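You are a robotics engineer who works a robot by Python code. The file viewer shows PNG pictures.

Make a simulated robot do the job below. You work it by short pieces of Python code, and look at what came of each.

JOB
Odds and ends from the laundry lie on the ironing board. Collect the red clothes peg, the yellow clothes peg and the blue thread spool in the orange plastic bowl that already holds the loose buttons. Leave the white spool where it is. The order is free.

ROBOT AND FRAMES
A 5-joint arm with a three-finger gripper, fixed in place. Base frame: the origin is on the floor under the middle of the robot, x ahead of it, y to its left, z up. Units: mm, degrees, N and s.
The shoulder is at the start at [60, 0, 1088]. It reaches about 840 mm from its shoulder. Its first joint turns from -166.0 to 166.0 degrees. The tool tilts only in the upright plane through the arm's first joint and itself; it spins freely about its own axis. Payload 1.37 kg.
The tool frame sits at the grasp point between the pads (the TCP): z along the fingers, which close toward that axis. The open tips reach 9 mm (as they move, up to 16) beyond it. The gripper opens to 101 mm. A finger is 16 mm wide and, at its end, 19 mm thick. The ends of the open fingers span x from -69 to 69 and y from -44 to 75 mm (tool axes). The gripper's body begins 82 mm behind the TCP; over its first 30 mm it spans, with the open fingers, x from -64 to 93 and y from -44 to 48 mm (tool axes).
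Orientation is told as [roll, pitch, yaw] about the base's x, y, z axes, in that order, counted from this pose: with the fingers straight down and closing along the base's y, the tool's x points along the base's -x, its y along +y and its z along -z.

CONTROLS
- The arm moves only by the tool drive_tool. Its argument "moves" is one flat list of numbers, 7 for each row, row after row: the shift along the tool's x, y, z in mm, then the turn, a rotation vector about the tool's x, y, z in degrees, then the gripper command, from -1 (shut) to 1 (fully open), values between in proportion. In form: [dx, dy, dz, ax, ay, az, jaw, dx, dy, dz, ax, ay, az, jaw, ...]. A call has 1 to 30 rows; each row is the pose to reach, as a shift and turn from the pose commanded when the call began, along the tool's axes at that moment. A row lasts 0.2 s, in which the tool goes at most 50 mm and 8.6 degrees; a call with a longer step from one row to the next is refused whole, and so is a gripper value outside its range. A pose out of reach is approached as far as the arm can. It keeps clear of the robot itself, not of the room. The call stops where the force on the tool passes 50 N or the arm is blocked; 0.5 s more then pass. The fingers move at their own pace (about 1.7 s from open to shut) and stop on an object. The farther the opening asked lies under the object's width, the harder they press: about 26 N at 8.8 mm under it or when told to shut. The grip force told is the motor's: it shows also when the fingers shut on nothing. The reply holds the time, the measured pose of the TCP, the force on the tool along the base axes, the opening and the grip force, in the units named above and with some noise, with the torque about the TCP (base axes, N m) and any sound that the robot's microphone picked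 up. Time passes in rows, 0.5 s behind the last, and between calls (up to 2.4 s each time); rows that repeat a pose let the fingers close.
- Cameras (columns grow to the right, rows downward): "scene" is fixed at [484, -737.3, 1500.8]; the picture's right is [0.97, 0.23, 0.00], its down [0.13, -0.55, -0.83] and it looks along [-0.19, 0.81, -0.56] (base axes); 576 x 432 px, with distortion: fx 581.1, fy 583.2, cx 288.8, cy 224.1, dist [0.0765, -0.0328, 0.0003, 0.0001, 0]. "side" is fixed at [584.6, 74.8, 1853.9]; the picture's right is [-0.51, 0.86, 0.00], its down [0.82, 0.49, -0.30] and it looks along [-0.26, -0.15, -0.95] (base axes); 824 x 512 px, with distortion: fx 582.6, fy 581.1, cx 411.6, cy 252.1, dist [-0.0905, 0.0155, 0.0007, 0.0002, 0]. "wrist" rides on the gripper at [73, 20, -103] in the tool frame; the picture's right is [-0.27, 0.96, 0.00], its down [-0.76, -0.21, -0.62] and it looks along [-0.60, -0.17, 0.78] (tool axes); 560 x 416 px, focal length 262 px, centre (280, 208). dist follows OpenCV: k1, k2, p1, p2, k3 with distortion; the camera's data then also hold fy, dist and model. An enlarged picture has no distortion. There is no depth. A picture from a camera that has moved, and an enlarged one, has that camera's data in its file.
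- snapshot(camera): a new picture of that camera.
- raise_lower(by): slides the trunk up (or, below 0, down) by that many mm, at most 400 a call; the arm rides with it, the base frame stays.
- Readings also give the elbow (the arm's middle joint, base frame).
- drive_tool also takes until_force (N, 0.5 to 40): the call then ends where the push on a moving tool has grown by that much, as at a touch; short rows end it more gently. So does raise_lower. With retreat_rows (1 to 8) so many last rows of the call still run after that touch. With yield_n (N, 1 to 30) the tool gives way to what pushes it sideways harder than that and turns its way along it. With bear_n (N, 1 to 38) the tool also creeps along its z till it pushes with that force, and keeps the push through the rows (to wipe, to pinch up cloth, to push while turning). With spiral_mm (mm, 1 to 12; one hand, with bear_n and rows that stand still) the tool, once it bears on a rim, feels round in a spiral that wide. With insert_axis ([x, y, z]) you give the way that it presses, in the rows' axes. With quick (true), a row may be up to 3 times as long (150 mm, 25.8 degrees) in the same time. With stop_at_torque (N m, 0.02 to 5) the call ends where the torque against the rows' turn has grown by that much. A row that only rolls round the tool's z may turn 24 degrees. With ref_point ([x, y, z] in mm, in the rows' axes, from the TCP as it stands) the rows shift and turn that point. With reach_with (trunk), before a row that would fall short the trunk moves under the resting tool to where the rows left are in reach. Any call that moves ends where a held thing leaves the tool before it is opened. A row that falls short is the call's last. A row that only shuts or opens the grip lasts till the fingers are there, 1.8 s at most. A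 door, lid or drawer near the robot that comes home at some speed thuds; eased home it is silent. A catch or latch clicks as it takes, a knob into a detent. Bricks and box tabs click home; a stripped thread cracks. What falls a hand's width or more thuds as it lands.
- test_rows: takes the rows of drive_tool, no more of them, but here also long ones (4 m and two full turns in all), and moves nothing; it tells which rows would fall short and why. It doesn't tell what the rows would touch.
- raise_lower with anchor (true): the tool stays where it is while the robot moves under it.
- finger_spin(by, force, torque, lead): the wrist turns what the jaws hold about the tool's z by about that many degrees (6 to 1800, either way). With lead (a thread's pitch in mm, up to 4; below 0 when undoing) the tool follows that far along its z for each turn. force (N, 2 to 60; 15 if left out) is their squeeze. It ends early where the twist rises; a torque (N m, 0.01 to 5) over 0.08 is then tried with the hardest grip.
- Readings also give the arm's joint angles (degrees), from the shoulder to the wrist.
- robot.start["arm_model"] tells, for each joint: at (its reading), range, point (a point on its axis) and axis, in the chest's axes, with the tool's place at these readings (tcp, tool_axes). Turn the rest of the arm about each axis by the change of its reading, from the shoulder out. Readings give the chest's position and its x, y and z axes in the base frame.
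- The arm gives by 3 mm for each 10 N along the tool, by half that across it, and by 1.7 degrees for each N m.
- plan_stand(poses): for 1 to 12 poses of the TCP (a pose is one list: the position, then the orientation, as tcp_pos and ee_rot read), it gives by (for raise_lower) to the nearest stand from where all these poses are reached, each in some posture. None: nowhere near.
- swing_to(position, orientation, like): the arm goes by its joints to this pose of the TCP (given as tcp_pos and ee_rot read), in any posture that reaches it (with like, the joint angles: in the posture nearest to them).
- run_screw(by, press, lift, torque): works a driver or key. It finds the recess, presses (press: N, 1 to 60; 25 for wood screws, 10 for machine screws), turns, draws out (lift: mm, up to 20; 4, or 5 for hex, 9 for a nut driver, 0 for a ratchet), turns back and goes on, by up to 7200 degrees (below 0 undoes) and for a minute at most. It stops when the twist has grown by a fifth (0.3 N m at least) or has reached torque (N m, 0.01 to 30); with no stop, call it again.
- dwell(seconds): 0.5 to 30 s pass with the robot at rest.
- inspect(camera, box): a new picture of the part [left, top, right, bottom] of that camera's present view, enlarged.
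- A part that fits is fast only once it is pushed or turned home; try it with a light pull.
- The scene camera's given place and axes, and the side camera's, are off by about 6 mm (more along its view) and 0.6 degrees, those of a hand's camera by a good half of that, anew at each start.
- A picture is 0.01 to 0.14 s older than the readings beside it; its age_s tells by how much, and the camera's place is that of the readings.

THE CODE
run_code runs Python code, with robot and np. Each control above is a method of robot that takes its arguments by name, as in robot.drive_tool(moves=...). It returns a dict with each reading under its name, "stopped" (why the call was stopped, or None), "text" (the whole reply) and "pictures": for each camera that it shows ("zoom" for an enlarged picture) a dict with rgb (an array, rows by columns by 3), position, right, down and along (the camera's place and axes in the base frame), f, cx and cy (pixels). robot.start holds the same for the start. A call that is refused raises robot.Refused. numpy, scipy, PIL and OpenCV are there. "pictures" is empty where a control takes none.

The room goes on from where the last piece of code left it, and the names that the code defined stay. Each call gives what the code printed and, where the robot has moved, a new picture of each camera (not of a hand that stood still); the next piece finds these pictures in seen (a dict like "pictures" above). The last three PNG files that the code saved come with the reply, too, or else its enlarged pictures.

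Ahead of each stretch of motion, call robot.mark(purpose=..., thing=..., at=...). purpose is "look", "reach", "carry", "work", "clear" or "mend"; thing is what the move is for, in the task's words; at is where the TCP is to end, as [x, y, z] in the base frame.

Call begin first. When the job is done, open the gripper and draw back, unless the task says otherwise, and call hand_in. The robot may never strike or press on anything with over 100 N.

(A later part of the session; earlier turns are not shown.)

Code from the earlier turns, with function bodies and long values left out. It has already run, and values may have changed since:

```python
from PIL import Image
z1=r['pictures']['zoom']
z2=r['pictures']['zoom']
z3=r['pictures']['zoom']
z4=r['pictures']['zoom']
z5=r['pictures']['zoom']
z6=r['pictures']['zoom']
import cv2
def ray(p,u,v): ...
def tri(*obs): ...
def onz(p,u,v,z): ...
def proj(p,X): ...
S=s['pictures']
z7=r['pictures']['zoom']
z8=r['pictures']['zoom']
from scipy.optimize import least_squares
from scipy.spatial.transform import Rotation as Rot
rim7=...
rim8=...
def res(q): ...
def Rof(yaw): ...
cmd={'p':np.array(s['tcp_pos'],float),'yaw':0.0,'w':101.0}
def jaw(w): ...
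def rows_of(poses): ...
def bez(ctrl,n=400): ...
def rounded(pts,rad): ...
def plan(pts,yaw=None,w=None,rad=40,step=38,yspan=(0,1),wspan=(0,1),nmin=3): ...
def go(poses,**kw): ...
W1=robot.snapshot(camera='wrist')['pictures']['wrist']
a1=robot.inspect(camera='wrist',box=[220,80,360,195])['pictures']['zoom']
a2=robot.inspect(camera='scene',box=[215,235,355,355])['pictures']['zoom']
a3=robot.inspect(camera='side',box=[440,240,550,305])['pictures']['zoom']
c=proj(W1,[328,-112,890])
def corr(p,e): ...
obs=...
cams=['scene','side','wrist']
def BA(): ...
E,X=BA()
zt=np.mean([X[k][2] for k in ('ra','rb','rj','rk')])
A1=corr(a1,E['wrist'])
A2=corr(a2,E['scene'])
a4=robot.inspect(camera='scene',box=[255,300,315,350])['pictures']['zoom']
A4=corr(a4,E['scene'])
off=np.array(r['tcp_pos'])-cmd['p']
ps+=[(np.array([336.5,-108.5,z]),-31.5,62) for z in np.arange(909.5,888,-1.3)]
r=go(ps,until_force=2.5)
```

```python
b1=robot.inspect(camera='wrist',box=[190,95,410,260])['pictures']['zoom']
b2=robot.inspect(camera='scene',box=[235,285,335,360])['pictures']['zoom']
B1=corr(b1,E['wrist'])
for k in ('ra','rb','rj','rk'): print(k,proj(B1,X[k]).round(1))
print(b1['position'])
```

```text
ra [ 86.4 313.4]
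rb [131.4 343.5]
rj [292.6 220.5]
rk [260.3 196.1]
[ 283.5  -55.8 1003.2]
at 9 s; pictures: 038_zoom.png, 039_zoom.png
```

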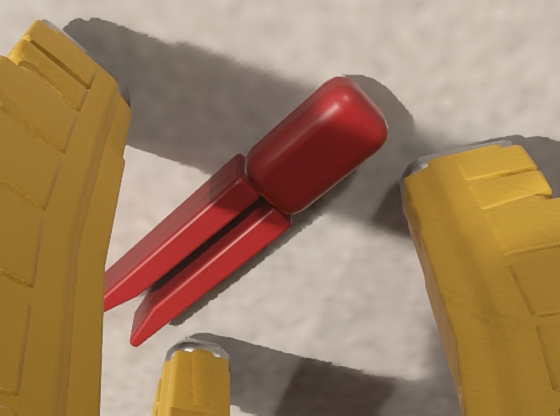

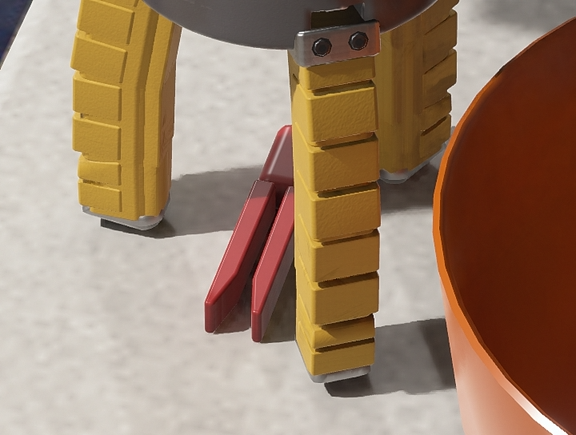

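```python
robot.mark(purpose='reach',thing='red clothes peg',at=[337,-110,901])
cmd['p']=np.array([337.3,-110.2,899.7]);cmd['yaw']=-31.5
p=np.array([337.0,-110.0,901.2])
r=go([(p,-31.5,50),(p,-31.5,0)])
b1=robot.inspect(camera='wrist',box=[190,95,410,260])['pictures']['zoom']
b2=robot.inspect(camera='scene',box=[235,285,335,360])['pictures']['zoom']
```

```text
clock: 10.0
tcp_pos: [335.2, -109.4, 903.6]
ee_rot: [0.0, 0.2, -31.5]
force: [0.2, -1.2, 5.0]
ft_torque: [0.01, 0.07, -0.05]
grip_width: 16.0
grip_force: 28.6
joint angles: [21.7, 11.6, 0.0, 128.4, 0.0, 40.1, 9.7]
elbow: [153.5, -39.7, 1310.7]
joints allow a turn about the tool's z of: [160.0, -180.0]
trunk travel left (down, up): [-387.0, 203.0]
chest position: [-0.4, 0.7, 992.7]
chest axes: [[1.0, 0.0, 0.0006], [0.0, 1.0, -0.0004], [-0.0006, 0.0004, 1.0]]
cmd {'p': array([ 337. , -110. ,  901.2]), 'yaw': -31.5, 'w': 0}
at 10 s; pictures: scene, wrist, side, 041_zoom.png, 042_zoom.png
```

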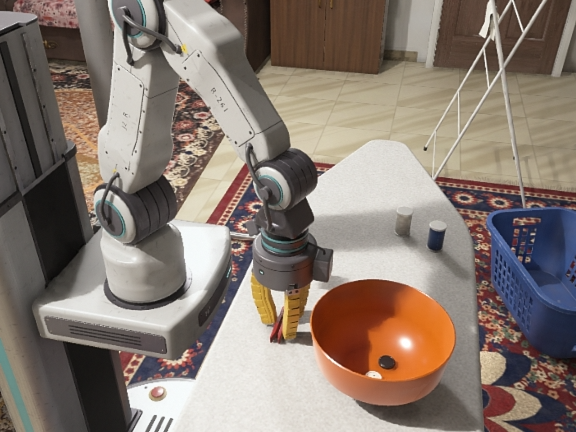

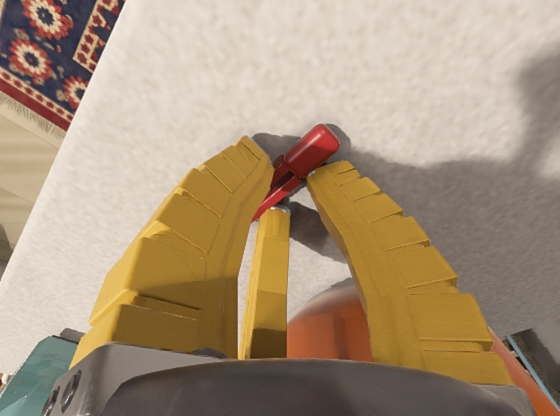

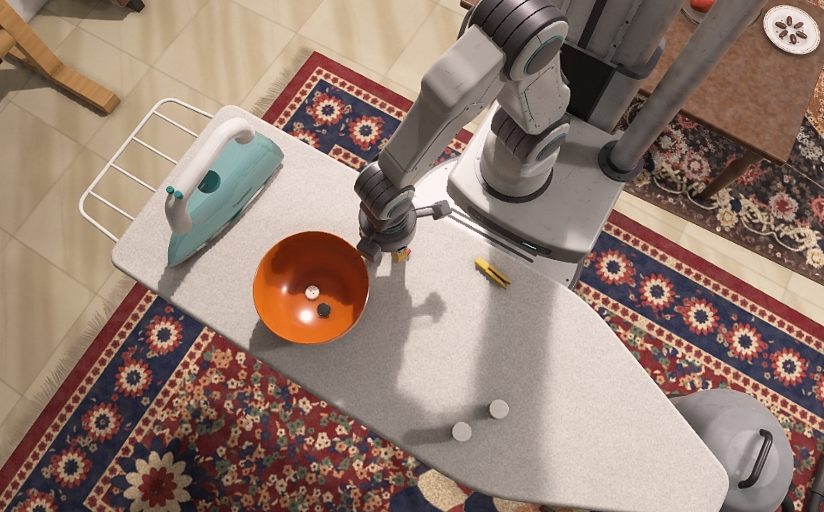

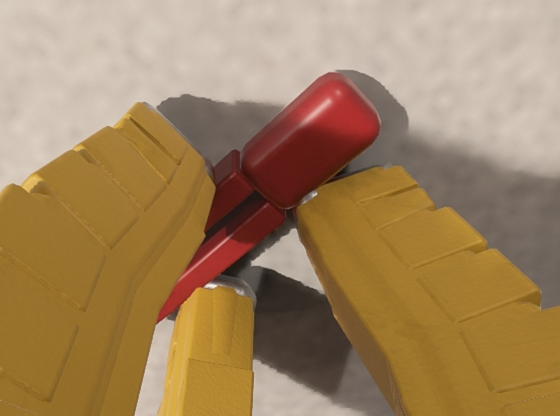

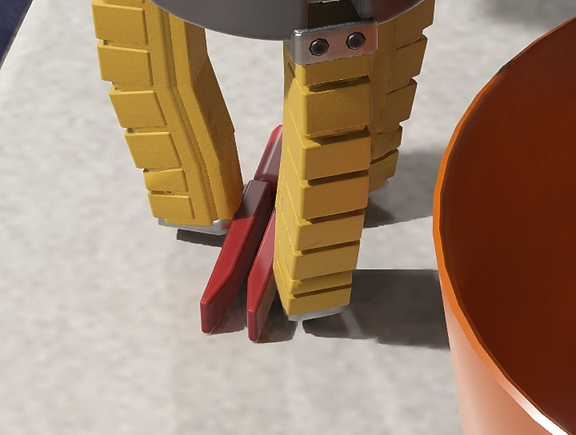

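```python
Z7=corr(z7,E['scene']);Z8=corr(z8,E['side'])
def res(q):
    out=[]
    for z,pts in ((Z7,rim7),(Z8,rim8)):
        for u,v in pts:
            o,d=ray(z,u,v);P=o+d*(q[2]-o[2])/d[2]
            out.append(np.hypot(P[0]-q[0],P[1]-q[1])-q[3])
    return out
f=least_squares(res,[475,-170,970,90]);bowl=f.x;print(bowl)
t=(X['bb']-X['bw'])[:2];t/=np.linalg.norm(t);n=np.array([-t[1],t[0]]);print(t,n,np.degrees(np.arctan2(t[1],t[0])))
for k in('bb','bw'): print(k,(X[k][:2]-bowl[:2])@t,(X[k][:2]-bowl[:2])@n)
def rect(p,c,z,half=80,sc=5):
    g=np.arange(-half*sc,half*sc)/sc
    xx=c[0]-g[:,None]+0*g[None,:];yy=c[1]-g[None,:]+0*g[:,None]
    uv=proj(p,np.stack([xx,yy,0*xx+z],-1))
    return cv2.remap(p['rgb'],uv[0].astype(np.float32),uv[1].astype(np.float32),cv2.INTER_CUBIC)
def topx(P,c,half=80,sc=5): return (int(round((half+c[1]-P[1])*sc)),int(round((half+c[0]-P[0])*sc)))
im=rect(Z8,bowl,890);im=(255*(im/255.)**0.6).astype(np.uint8)
cv2.circle(im,topx(bowl,bowl),4,(0,255,0),-1)
for a in range(0,360,10): cv2.circle(im,topx(bowl[:2]+45*np.array([np.cos(np.radians(a)),np.sin(np.radians(a))]),bowl),1,(0,255,0),-1)
for nn in (20,37):
    c=bowl[:2]+nn*n
    cv2.polylines(im,[np.array([topx(c+a*36*t+b*8*n,bowl) for a,b in((1,1),(1,-1),(-1,-1),(-1,1))])],True,(255,255,0),1)
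cv2.circle(im,topx(bowl[:2]-29*n+3*t,bowl),75,(0,0,255),1)
Image.fromarray(im).save('a.png')
```

```text
[ 474.71106385 -167.33599547  976.64901659   91.62820554]
[0.40040979 0.91633618] [-0.91633618  0.40040979] 66.39620114428953
bb 22.283794480546447 -3.385997978143327
bw -13.130500547820933 -3.385997978143328
at 10 s; pictures: a.png
```

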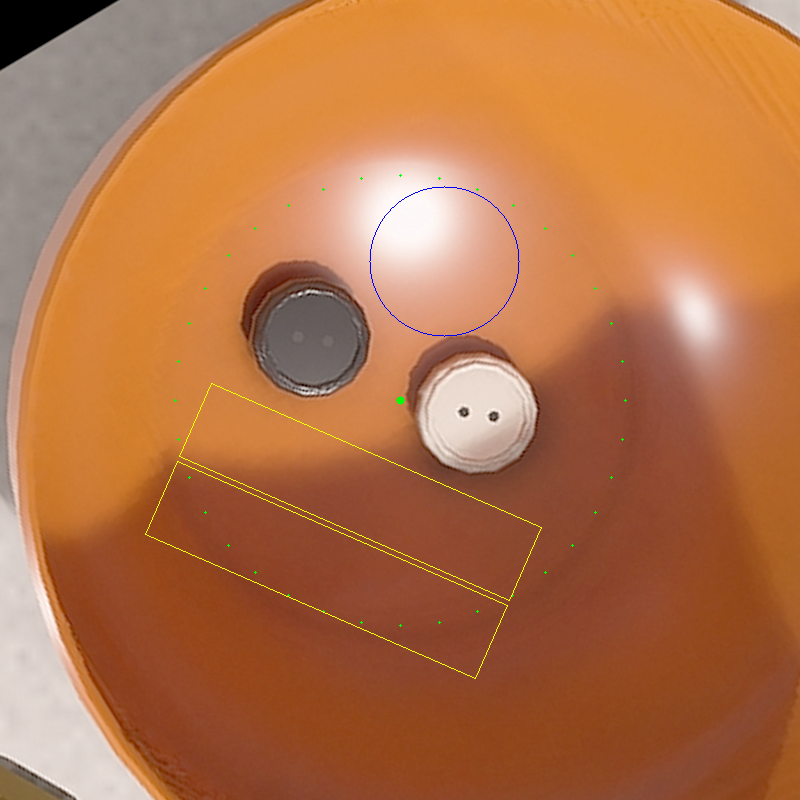

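```python
tp=bowl[:2]+13.5*n
robot.mark(purpose='carry',thing='red clothes peg',at=[float(tp[0]),float(tp[1]),915])
ps=plan([[336,-110,1035],[tp[0],tp[1],1035],[tp[0],tp[1],965]],yaw=-53.6,rad=[50,45],step=30,yspan=(.3,.9))
r=go(ps)
c1=robot.inspect(camera='wrist',box=[170,60,430,260])['pictures']['zoom']
c2=robot.inspect(camera='scene',box=[295,270,475,420])['pictures']['zoom']
```

```text
clock: 13.4
tcp_pos: [462.8, -161.1, 964.1]
ee_rot: [-0.2, 0.1, -53.6]
force: [-0.1, 0.1, 0.7]
ft_torque: [0.03, 0.0, 0.04]
grip_width: 13.6
grip_force: 27.7
joint angles: [21.7, 26.2, 0.0, 89.0, 0.0, 65.0, 31.9]
elbow: [230.1, -66.3, 1275.1]
joints allow a turn about the tool's z of: [140.0, -200.0]
trunk travel left (down, up): [-387.0, 203.0]
chest position: [0.2, 0.6, 992.6]
chest axes: [[1.0, 0.0, 0.0], [0.0, 1.0, -0.0003], [0.0, 0.0003, 1.0]]
cmd {'p': array([ 462.34052538, -161.93046332,  965.        ]), 'yaw': np.float64(-53.6), 'w': np.float64(0.0)}
at 13 s; pictures: scene, wrist, side, 045_zoom.png, 046_zoom.png
```

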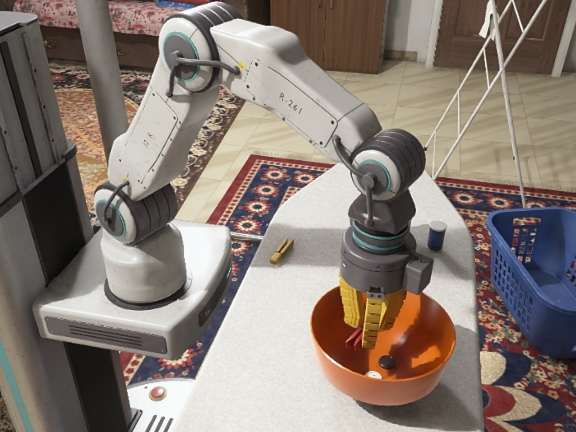

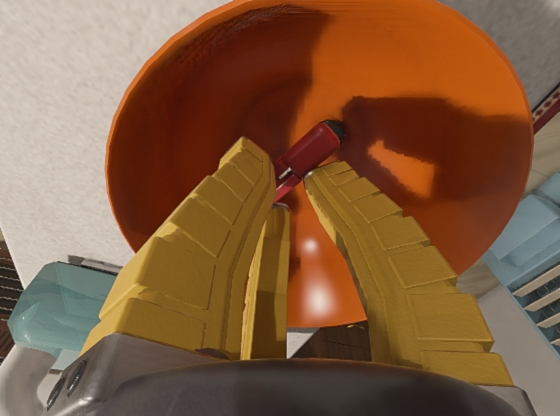

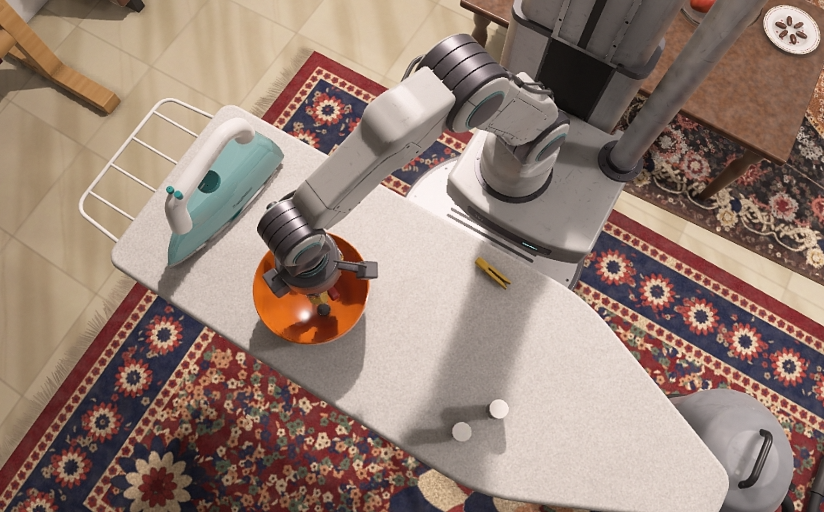

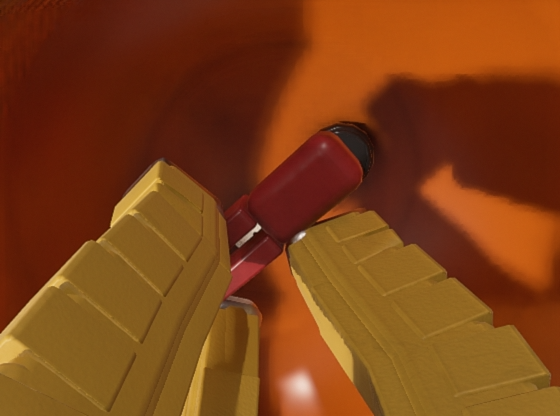

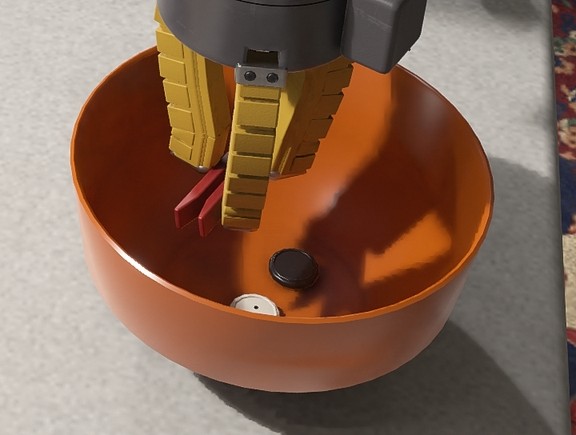

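```python
S3=dict(seen)
Wc=corr(S3['wrist'],E['wrist'])
im=cv2.resize(Wc['rgb'],None,fx=2,fy=2,interpolation=cv2.INTER_CUBIC);im=(255*(im/255.)**0.7).astype(np.uint8)
def circ(im,p,c,rad,z,col,sc=1):
    for a in range(0,360,6):
        uv=proj(p,[c[0]+rad*np.cos(np.radians(a)),c[1]+rad*np.sin(np.radians(a)),z])*sc
        cv2.circle(im,(int(uv[0]),int(uv[1])),1,col,-1)
circ(im,Wc,bowl,bowl[3],bowl[2],(0,255,0),2);circ(im,Wc,bowl,46,889,(0,255,0),2)
circ(im,Wc,X['bb'],12,895,(0,255,255),2);circ(im,Wc,X['bw'],12,895,(0,255,255),2)
Image.fromarray(im).save('a.png')
# bowl profile from silhouette in the scene zoom
hsv=cv2.cvtColor(Z7['rgb'],cv2.COLOR_RGB2HSV);m=((hsv[...,1]>70)&(hsv[...,0]<20)).astype(np.uint8);m[:,:60]=0;m[:,510:]=0
cn=max(cv2.findContours(m,cv2.RETR_EXTERNAL,cv2.CHAIN_APPROX_NONE)[0],key=cv2.contourArea);hull=cv2.convexHull(cn)
for z in (885,890,895,900,905,910,920,930,950):
    for rad in np.arange(40,100,.5):
        if any(cv2.pointPolygonTest(hull,tuple(map(float,proj(Z7,[bowl[0]+rad*np.cos(a),bowl[1]+rad*np.sin(a),z]))),False)<0 for a in np.radians(np.arange(0,360,6))): break
    print(z,rad)
c3=robot.inspect(camera='scene',box=[325,305,400,362])['pictures']['zoom']
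Image.fromarray(c3['rgb']).save('b.png')
```

```text
885 51.0
890 55.0
895 59.5
900 63.5
905 68.0
910 72.0
920 79.5
930 82.5
950 87.0
at 13 s; pictures: a.png, b.png
```

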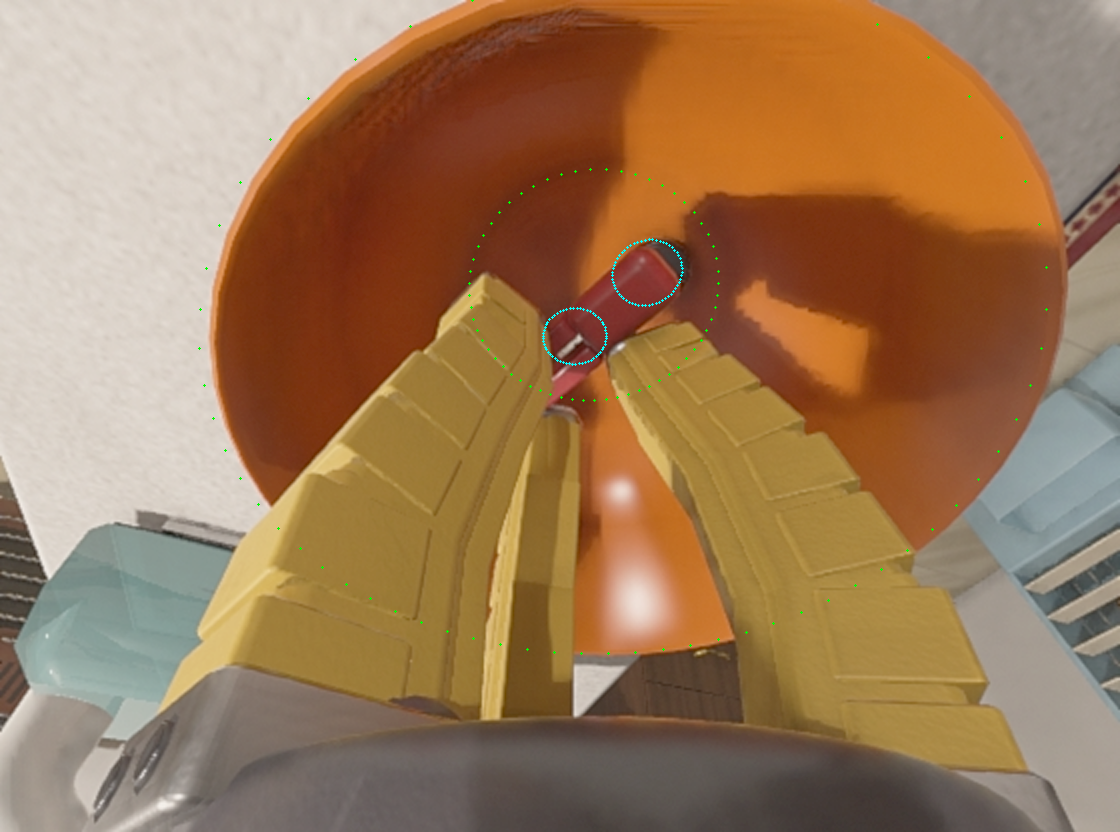

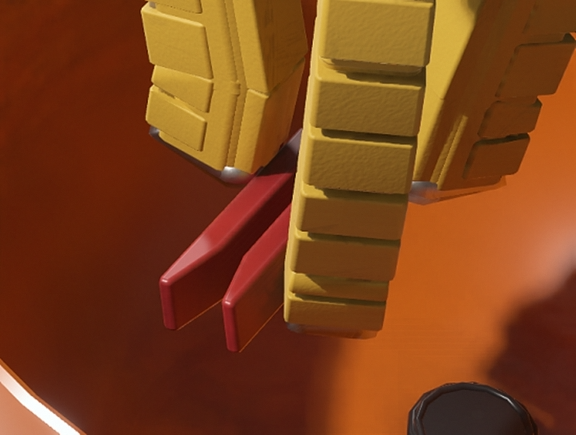

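```python
tp=bowl[:2]+13.5*n+[1,0]
robot.mark(purpose='carry',thing='red clothes peg',at=[float(tp[0]),float(tp[1]),913])
ps=plan([[tp[0],tp[1],913]],step=14)
r=go(ps)
robot.mark(purpose='clear',thing='red clothes peg',at=[float(tp[0]),float(tp[1]),913])
if abs(r['force'][2])<8: r=go([(cmd['p'],cmd['yaw'],32)])
c1=robot.inspect(camera='wrist',box=[170,60,430,260])['pictures']['zoom']
```

```text
clock: 15.2
tcp_pos: [463.7, -161.6, 912.2]
ee_rot: [-0.2, 0.1, -53.6]
force: [-0.2, 0.5, 0.0]
ft_torque: [0.0, -0.02, 0.04]
grip_width: 13.6
grip_force: 28.3
joint angles: [21.9, 29.8, 0.0, 94.8, 0.0, 55.6, 31.8]
elbow: [245.6, -75.5, 1260.4]
joints allow a turn about the tool's z of: [140.0, -200.0]
trunk travel left (down, up): [-387.0, 203.0]
chest position: [0.2, 0.6, 992.6]
chest axes: [[1.0, 0.0, 0.0], [0.0, 1.0, -0.0003], [0.0, 0.0003, 1.0]]
cmd {'p': array([ 463.34052538, -161.93046332,  913.        ]), 'yaw': np.float64(-53.6), 'w': np.float64(0.0)}
clock: 15.9
tcp_pos: [463.7, -161.3, 912.4]
ee_rot: [-0.2, 0.1, -53.6]
force: [0.2, 0.2, -0.4]
mean force: [-0.15, 0.16, 0.0]
ft_torque: [-0.02, 0.01, -0.02]
grip_width: 31.5
grip_force: 4.1
joint angles: [21.8, 29.8, 0.0, 94.8, 0.0, 55.6, 31.8]
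elbow: [245.6, -75.5, 1260.4]
joints allow a turn about the tool's z of: [140.0, -200.0]
trunk travel left (down, up): [-387.0, 203.0]
chest position: [0.2, 0.6, 992.6]
chest axes: [[1.0, 0.0, 0.0], [0.0, 1.0, -0.0003], [0.0, 0.0003, 1.0]]
cmd {'p': array([ 463.34052538, -161.93046332,  913.        ]), 'yaw': np.float64(-53.6), 'w': 32}
at 16 s; pictures: scene, wrist, side, 051_zoom.png
```

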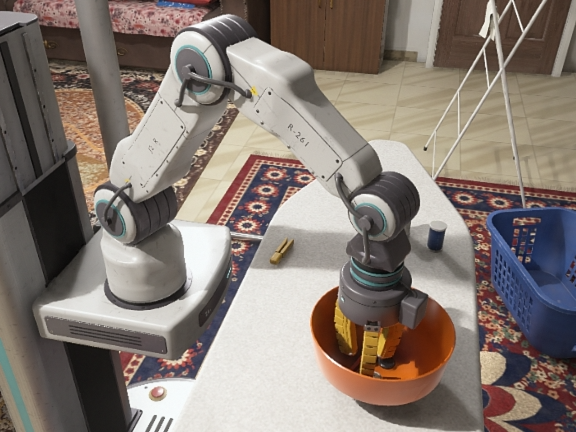

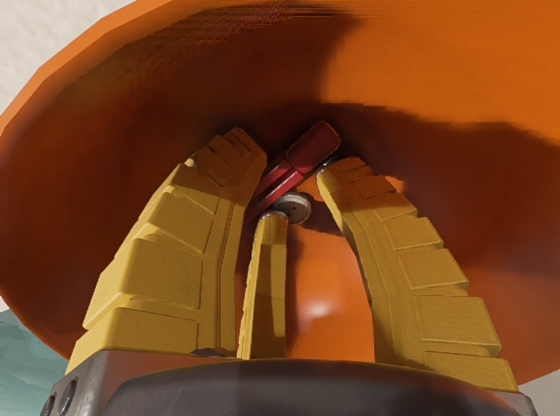

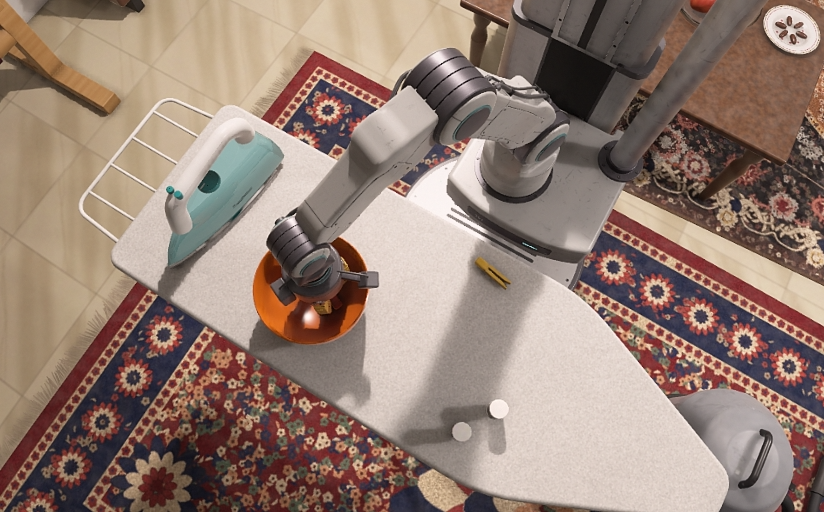

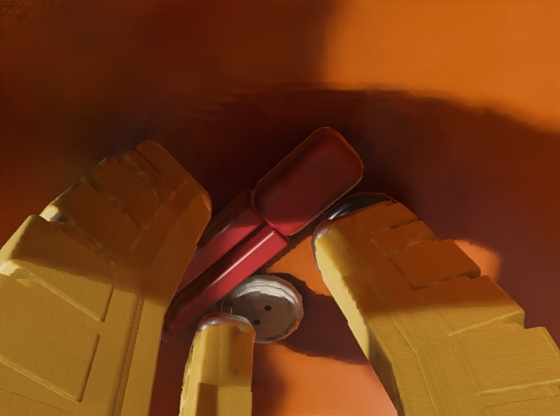

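```python
A3=corr(a3,E['side'])
zt=897
tipm=(onz(A3,531,331,zt)+onz(A3,497,370,zt))/2
head=onz(A3,276,156,zt)
yc=(tipm+head)/2;d=(tipm-head)[:2];print(tipm,head,yc,np.linalg.norm(d));d/=np.linalg.norm(d)
ang=np.degrees(np.arctan2(d[1],d[0]));ny=np.array([-d[1],d[0]]);print(ang)
gy=yc[:2]-7*ny-2*d;yawy=ang-120;print(gy,yawy)
ps=plan([[463,-161,1035],[gy[0],gy[1],1025],[gy[0],gy[1],940]],yaw=yawy,w=58,rad=[45,75],step=42,yspan=(.2,.9),wspan=(.3,.7))
for p in ps: print(np.round(p[0]),round(p[1],1),round(p[2]),round(np.linalg.norm(p[0][:2]-bowl[:2])))
print(robot.test_rows(moves=rows_of(ps+[([gy[0],gy[1],898],yawy,58)]))['text'])
```

```text
[291.5   99.95 897.  ] [278.7  31.  897. ] [285.1    65.475 897.   ] 70.12804360596407
79.48323209398414
[291.61736419  62.23093403] -40.51676790601586
[ 463. -162.  922.] -53.6 32 13
[ 463. -162.  938.] -53.6 32 13
[ 463. -162.  960.] -53.6 32 13
[ 463. -161.  987.] -53.1 32 13
[ 459. -156. 1018.] -52.2 33 20
[ 440. -131. 1033.] -51.1 37 51
[ 416. -100. 1032.] -49.7 41 90
[ 391.  -68. 1031.] -48.3 45 130
[ 367.  -36. 1029.] -46.8 49 170
[ 343.   -5. 1028.] -45.3 53 209
[ 321.   23. 1024.] -43.8 57 245
[ 304.   46. 1009.] -42.6 58 273
[295.  58. 986.] -41.5 58 288
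[292.  62. 965.] -40.7 58 293
[292.  62. 949.] -40.5 58 294
[292.  62. 940.] -40.5 58 294
every row is in reach
at 16 s; pictures: scene, wrist, side
```

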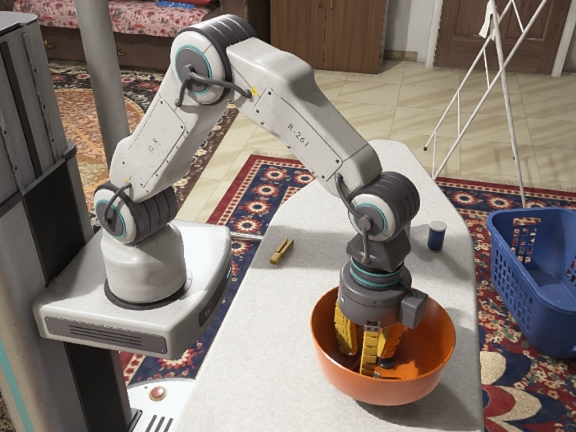

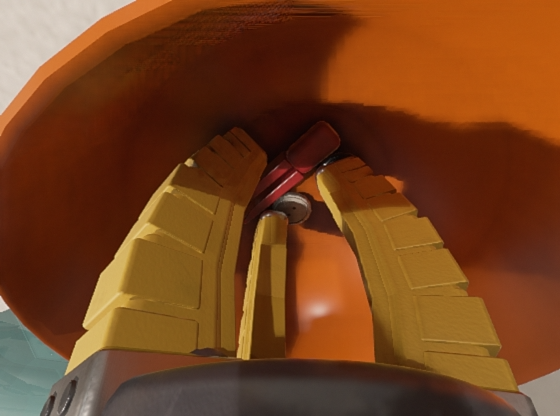

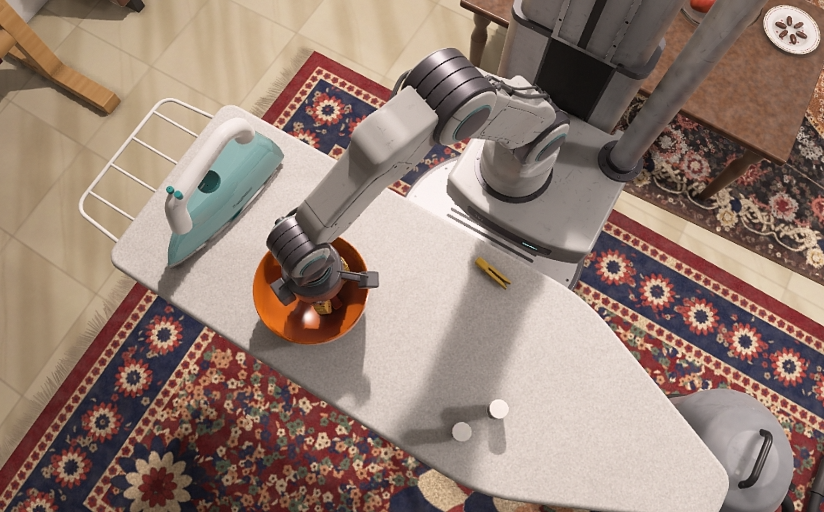

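```python
robot.mark(purpose='reach',thing='yellow clothes peg',at=[float(gy[0]),float(gy[1]),901])
r=go(ps)
d1=robot.inspect(camera='wrist',box=[220,85,360,210])['pictures']['zoom']
d2=robot.inspect(camera='side',box=[235,220,385,355])['pictures']['zoom']
d3=robot.inspect(camera='scene',box=[235,200,335,275])['pictures']['zoom']
```

```text
clock: 19.5
tcp_pos: [290.7, 64.0, 940.1]
ee_rot: [-0.1, 0.0, -40.7]
force: [-0.5, -0.3, 0.3]
ft_torque: [0.0, 0.0, 0.02]
grip_width: 56.1
grip_force: 2.7
joint angles: [-15.3, -1.6, 0.0, 135.3, 0.0, 46.4, 56.0]
elbow: [86.2, 5.5, 1325.4]
joints allow a turn about the tool's z of: [110.0, -220.0]
trunk travel left (down, up): [-387.0, 203.0]
chest position: [-0.4, 1.1, 992.6]
chest axes: [[1.0, 0.0, 0.0006], [0.0, 1.0, -0.0008], [-0.0006, 0.0008, 1.0]]
cmd {'p': array([291.61736419,  62.23093403, 940.        ]), 'yaw': np.float64(-40.51676790601586), 'w': np.float64(58.0)}
at 20 s; pictures: scene, wrist, side, 056_zoom.png, 057_zoom.png, 058_zoom.png
```

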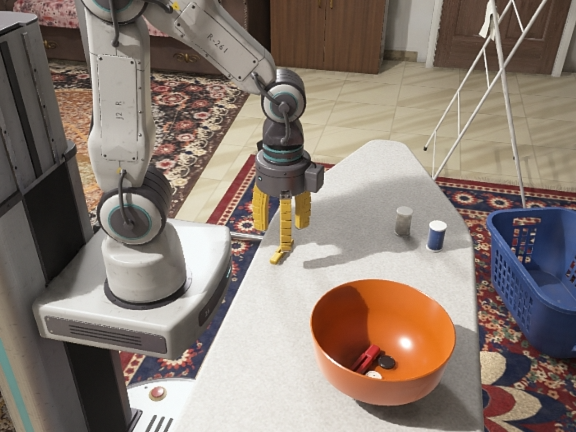

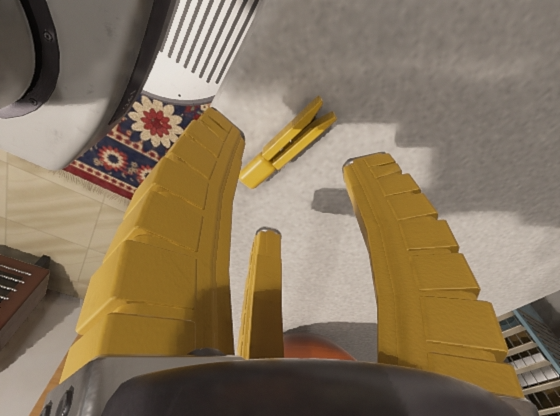

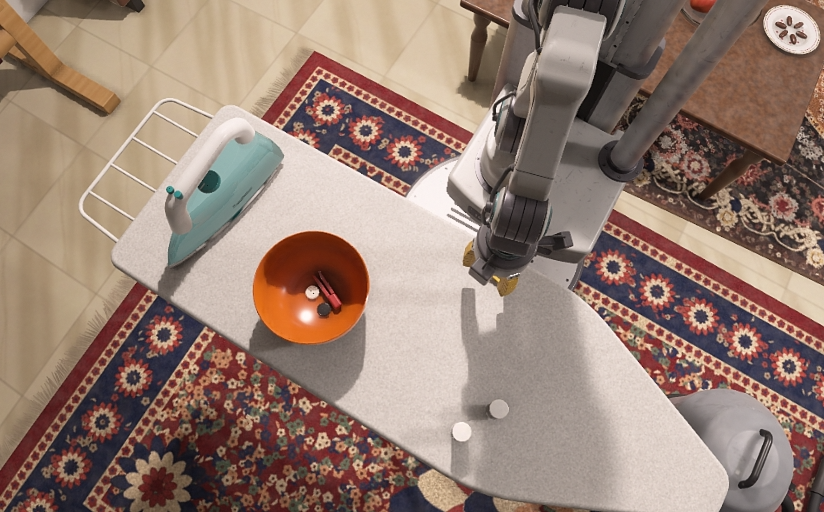

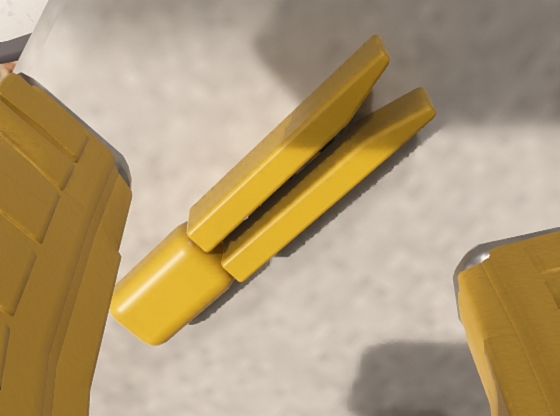

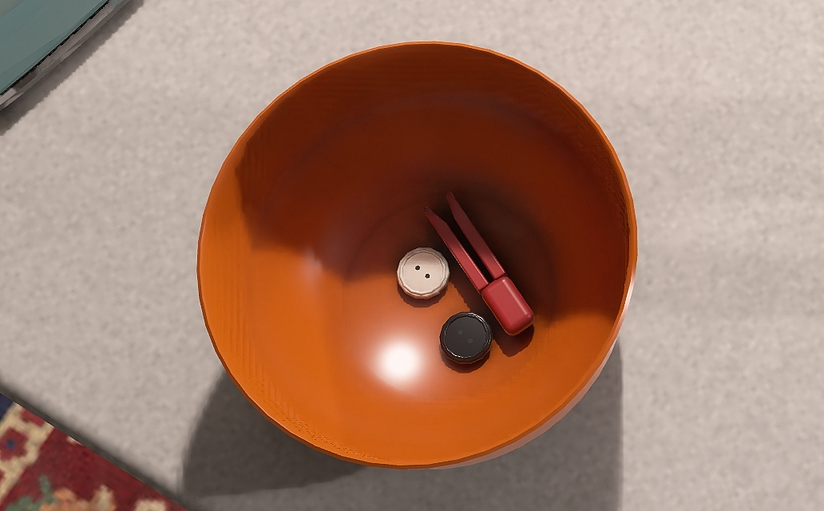

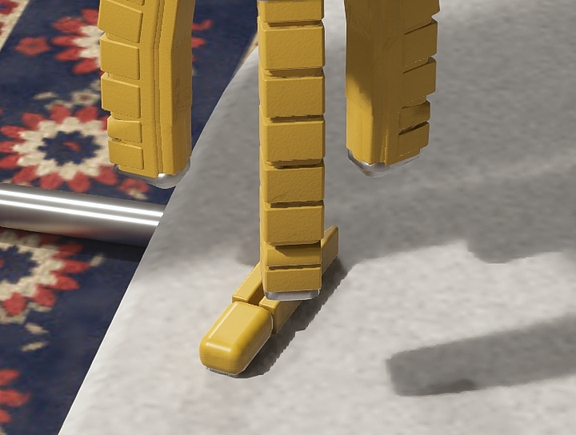

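```python
obs['ya'].append(('wrist',d1,385,55));obs['yb'].append(('wrist',d1,434,112))
obs['rb'].append(('wrist',B1 | {k:v for k,v in corr(B1,-E['wrist']).items()},134,345))
E,X=BA()
D1=corr(d1,E['wrist']);zt=896
tipm=(onz(D1,385,55,zt)+onz(D1,434,112,zt))/2;head=onz(D1,135,333,zt);mid=onz(D1,215,258,zt)
print(tipm,head,mid,(tipm+head)/2,np.degrees(np.arctan2(*(tipm-head)[1::-1])),np.degrees(np.arctan2(*(tipm-mid)[1::-1])))
print(d1['position'],seen['wrist']['position'])
```

```text
cost 10.388476697661124 42
scene [ 1.5  -1.51  5.17  0.23  0.03 -0.05]
side [ 0.93  0.85 -6.75 -0.1   0.21 -0.02]
wrist [-2.24 -0.52  0.87 -0.21 -0.18  0.03]
blue [546.2 146.2 933.9] [1.5 1.5 3. ]
white [487.1 179.6 934.2] [1.4 1.5 3. ]
ra [ 322.3 -145.5  895.7] [1.4 1.9 2.9]
rb [ 334.8 -145.9  895.9] [1.4 1.9 2.8]
rj [337.6 -99.6 895.1] [1.4 1.7 3. ]
rk [328.9 -99.7 896. ] [1.4 1.7 3. ]
ya [286.7 101.9 896.7] [1.3 1.5 3.1]
yb [299.1  99.4 897. ] [1.3 1.5 3.1]
bw [ 473.4 -181.7  896.3] [1.7 2.  2.8]
bb [ 487.7 -149.2  893.9] [1.6 1.9 2.8]
[293.3  100.75 896.  ] [279.8  32.3 896. ] [284.   55.6 896. ] [286.55   66.525 896.   ] 78.84307064939078 78.360995193097
[ 246.9  127.1 1042.8] [ 246.9  127.1 1042.8]
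at 20 s; pictures: none, as the robot has not moved
```

```python
robot.mark(purpose='reach',thing='yellow clothes peg',at=[293,64,901])
p=np.array([294.2,62.8,901.0])
ps=plan([p],yaw=-41,step=13)
r=go(ps+[(p,-41,9)])
e1=robot.inspect(camera='wrist',box=[190,95,410,260])['pictures']['zoom']
e2=robot.inspect(camera='scene',box=[235,205,335,280])['pictures']['zoom']
```

```text
clock: 21.9
tcp_pos: [292.5, 65.3, 902.5]
ee_rot: [-0.2, 0.0, -41.1]
force: [-0.4, 0.2, 3.8]
ft_torque: [0.02, 0.07, -0.05]
grip_width: 16.2
grip_force: 26.9
joint angles: [-15.3, 3.8, 0.0, 139.4, 0.0, 36.9, 56.4]
elbow: [115.4, 14.2, 1323.0]
joints allow a turn about the tool's z of: [110.0, -220.0]
trunk travel left (down, up): [-387.0, 203.0]
chest position: [-0.6, 1.1, 992.7]
chest axes: [[1.0, 0.0, 0.0008], [0.0, 1.0, -0.0008], [-0.0008, 0.0008, 1.0]]
cmd {'p': array([294.2,  62.8, 901. ]), 'yaw': -41, 'w': 9}
at 22 s; pictures: scene, wrist, side, 061_zoom.png, 062_zoom.png
```

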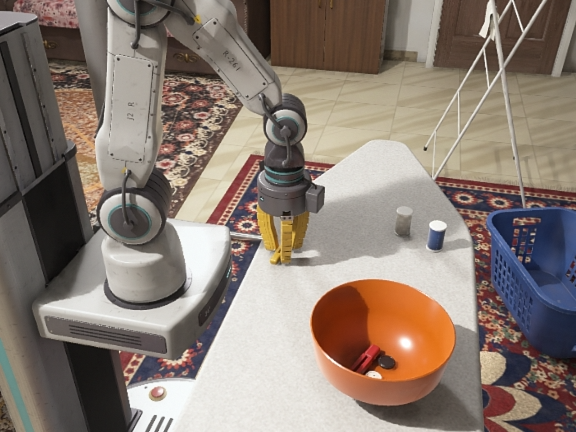

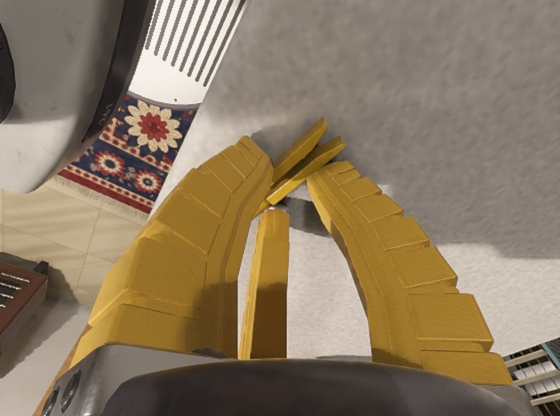

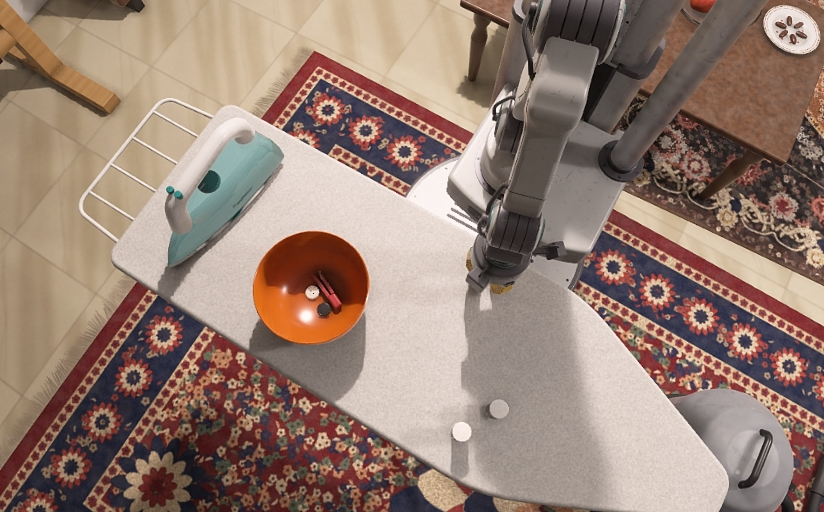

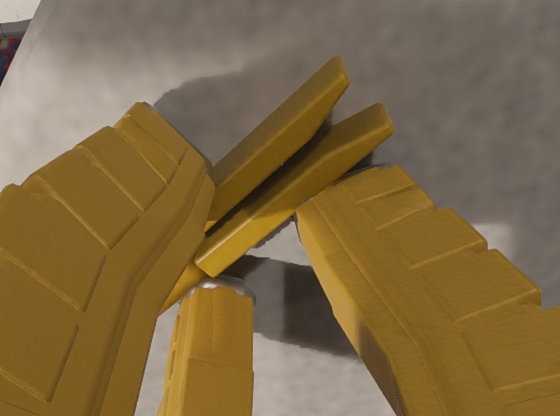

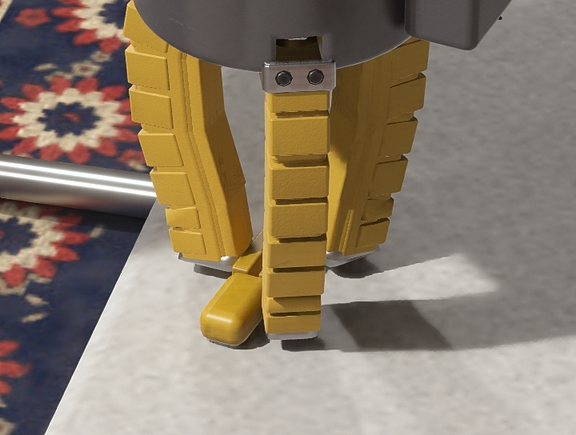

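```python
Z7=corr(z7,E['scene']);Z8=corr(z8,E['side']);D2=corr(d2,E['side'])
bowl=least_squares(res,[475,-170,970,90]).x;print(bowl)
def tn(P): return np.round([(P[:2]-bowl[:2])@t,(P[:2]-bowl[:2])@n],1)
for uv in [(428,208),(449,192),(511,334),(534,320)]: print(tn(onz(D2,*uv,899)))
print(tn(X['bb']),tn(X['bw']),tn(np.array([463.7,-161.4])))
im=rect(D2,bowl,897);im=(255*(im/255.)**0.6).astype(np.uint8)
for a in range(0,360,10): cv2.circle(im,topx(bowl[:2]+45*np.array([np.cos(np.radians(a)),np.sin(np.radians(a))]),bowl),1,(0,255,0),-1)
c=bowl[:2]+39*n
cv2.polylines(im,[np.array([topx(c+a*36*t+b*8*n,bowl) for a,b in((1,1),(1,-1),(-1,-1),(-1,1))])],True,(255,255,0),1)
Image.fromarray(im).save('a.png')
```

```text
[ 475.62956673 -168.21203248  975.47657148   91.88630615]
[-36.   14.7]
[-36.7  26.6]
[34.9 12.9]
[35.6 24.9]
[22.3 -3.4] [-13.3  -3.3] [ 1.5 13.7]
at 22 s; pictures: a.png
```

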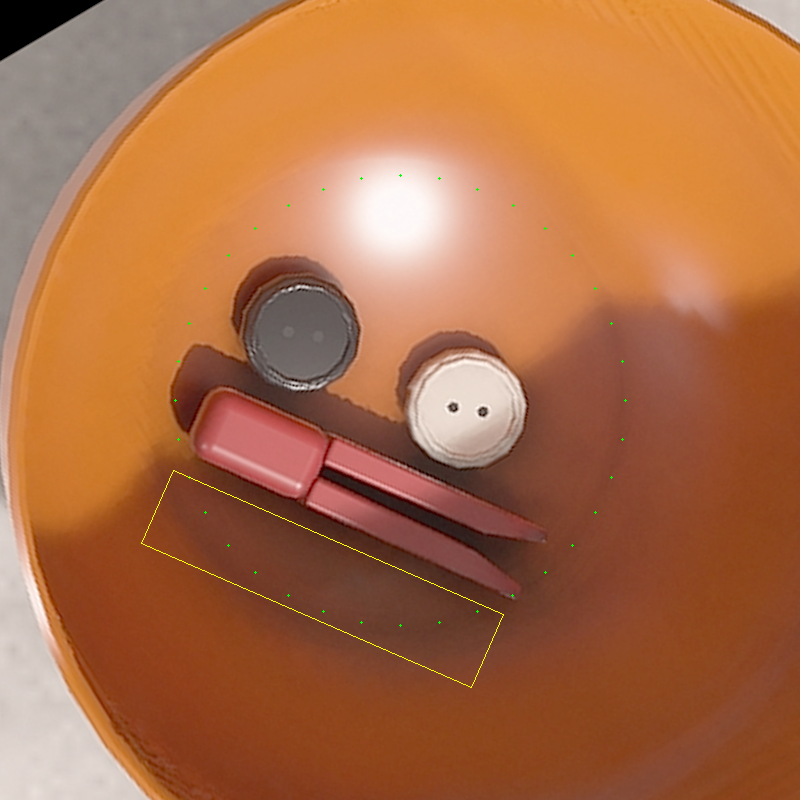

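```python
tp=bowl[:2]+26*n-1*t
robot.mark(purpose='carry',thing='yellow clothes peg',at=[float(tp[0]),float(tp[1]),923])
ps=plan([[294,62.8,1030],[tp[0],tp[1],1038],[tp[0],tp[1],924]],yaw=-53.6,rad=[100,50],step=36,yspan=(.2,.8))
for p in ps: print(np.round(p[0]),round(np.linalg.norm(p[0][:2]-bowl[:2])))
r=go(ps)
c1=robot.inspect(camera='wrist',box=[170,60,430,260])['pictures']['zoom']
c2=robot.inspect(camera='scene',box=[305,305,415,390])['pictures']['zoom']
```

```text
[294.  63. 908.] 294
[294.  63. 921.] 294
[294.  63. 938.] 294
[296.  61. 959.] 291
[300.  55. 983.] 284
[ 309.   42. 1007.] 268
[ 324.   20. 1024.] 242
[ 343.   -6. 1032.] 209
[ 363.  -34. 1034.] 175
[ 383.  -63. 1035.] 140
[ 404.  -91. 1036.] 105
[ 423. -119. 1037.] 72
[ 441. -143. 1030.] 43
[ 450. -157. 1007.] 28
[ 451. -159.  982.] 26
[ 451. -159.  961.] 26
[ 451. -159.  944.] 26
[ 451. -159.  931.] 26
[ 451. -159.  924.] 26
clock: 26.1
tcp_pos: [450.6, -158.1, 925.0]
ee_rot: [0.0, -0.1, -53.5]
force: [0.5, -0.4, 0.4]
ft_torque: [0.0, -0.04, 0.01]
grip_width: 15.4
grip_force: 23.7
joint angles: [22.0, 26.8, 0.0, 97.5, 0.0, 55.6, 31.5]
elbow: [232.4, -70.3, 1273.3]
joints allow a turn about the tool's z of: [140.0, -200.0]
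trunk travel left (down, up): [-387.0, 203.0]
chest position: [0.1, 0.6, 992.6]
chest axes: [[1.0, 0.0, 0.0001], [0.0, 1.0, -0.0003], [-0.0001, 0.0003, 1.0]]
cmd {'p': array([ 451.40441617, -158.71771415,  924.        ]), 'yaw': np.float64(-53.6), 'w': np.float64(9.0)}
at 26 s; pictures: scene, wrist, side, 065_zoom.png, 066_zoom.png
```

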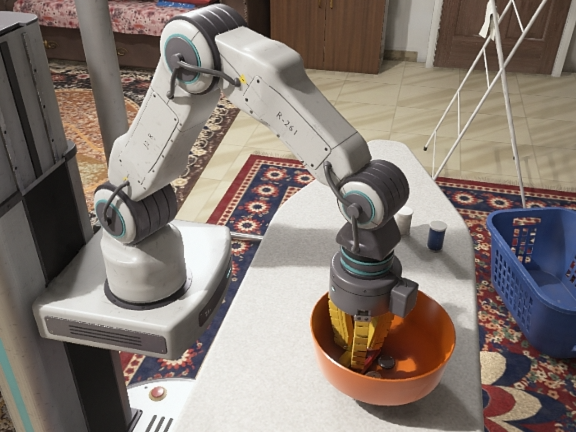

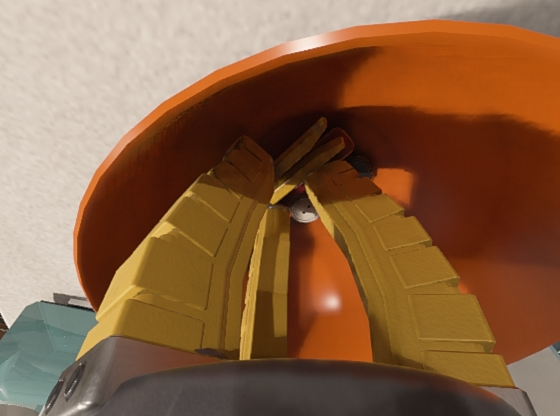

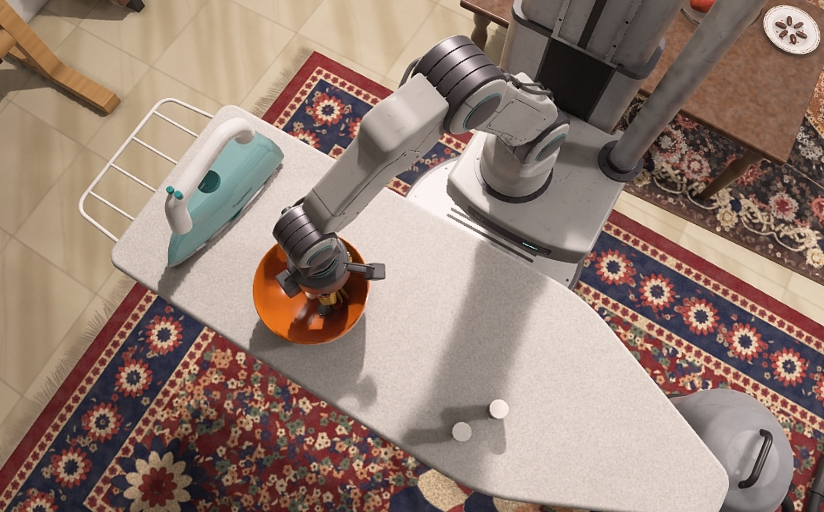

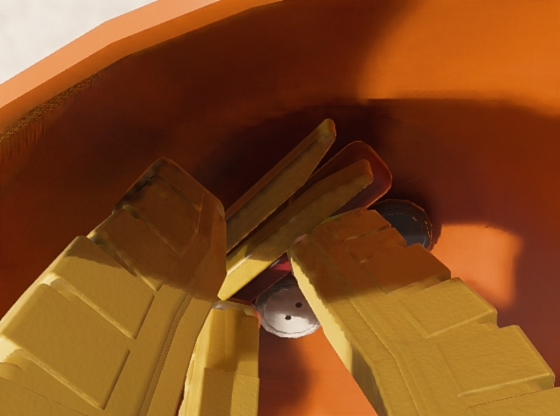

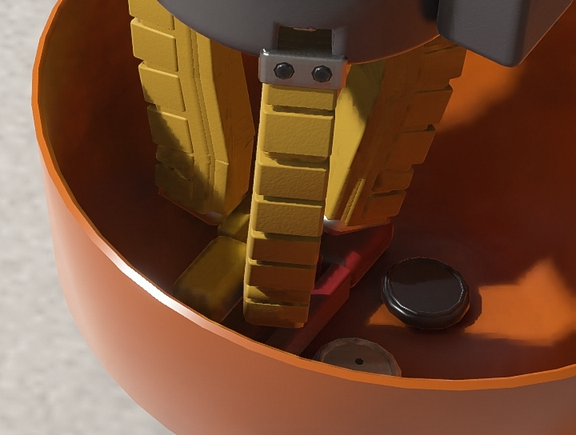

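```python
c2=robot.inspect(camera='scene',box=[295,270,475,420])['pictures']['zoom']
im=c2['rgb'].copy()
for uv in rim7: cv2.circle(im,uv,1,(0,255,0),-1)
Image.fromarray(im).resize((1152,870),Image.BICUBIC).save('a.png')
c4=robot.inspect(camera='side',box=[235,220,385,355])['pictures']['zoom']
im=c4['rgb'].copy()
for uv in rim8: cv2.circle(im,uv,2,(0,255,0),-1)
Image.fromarray(im).save('b.png')
```

```text
at 26 s; pictures: a.png, b.png
```

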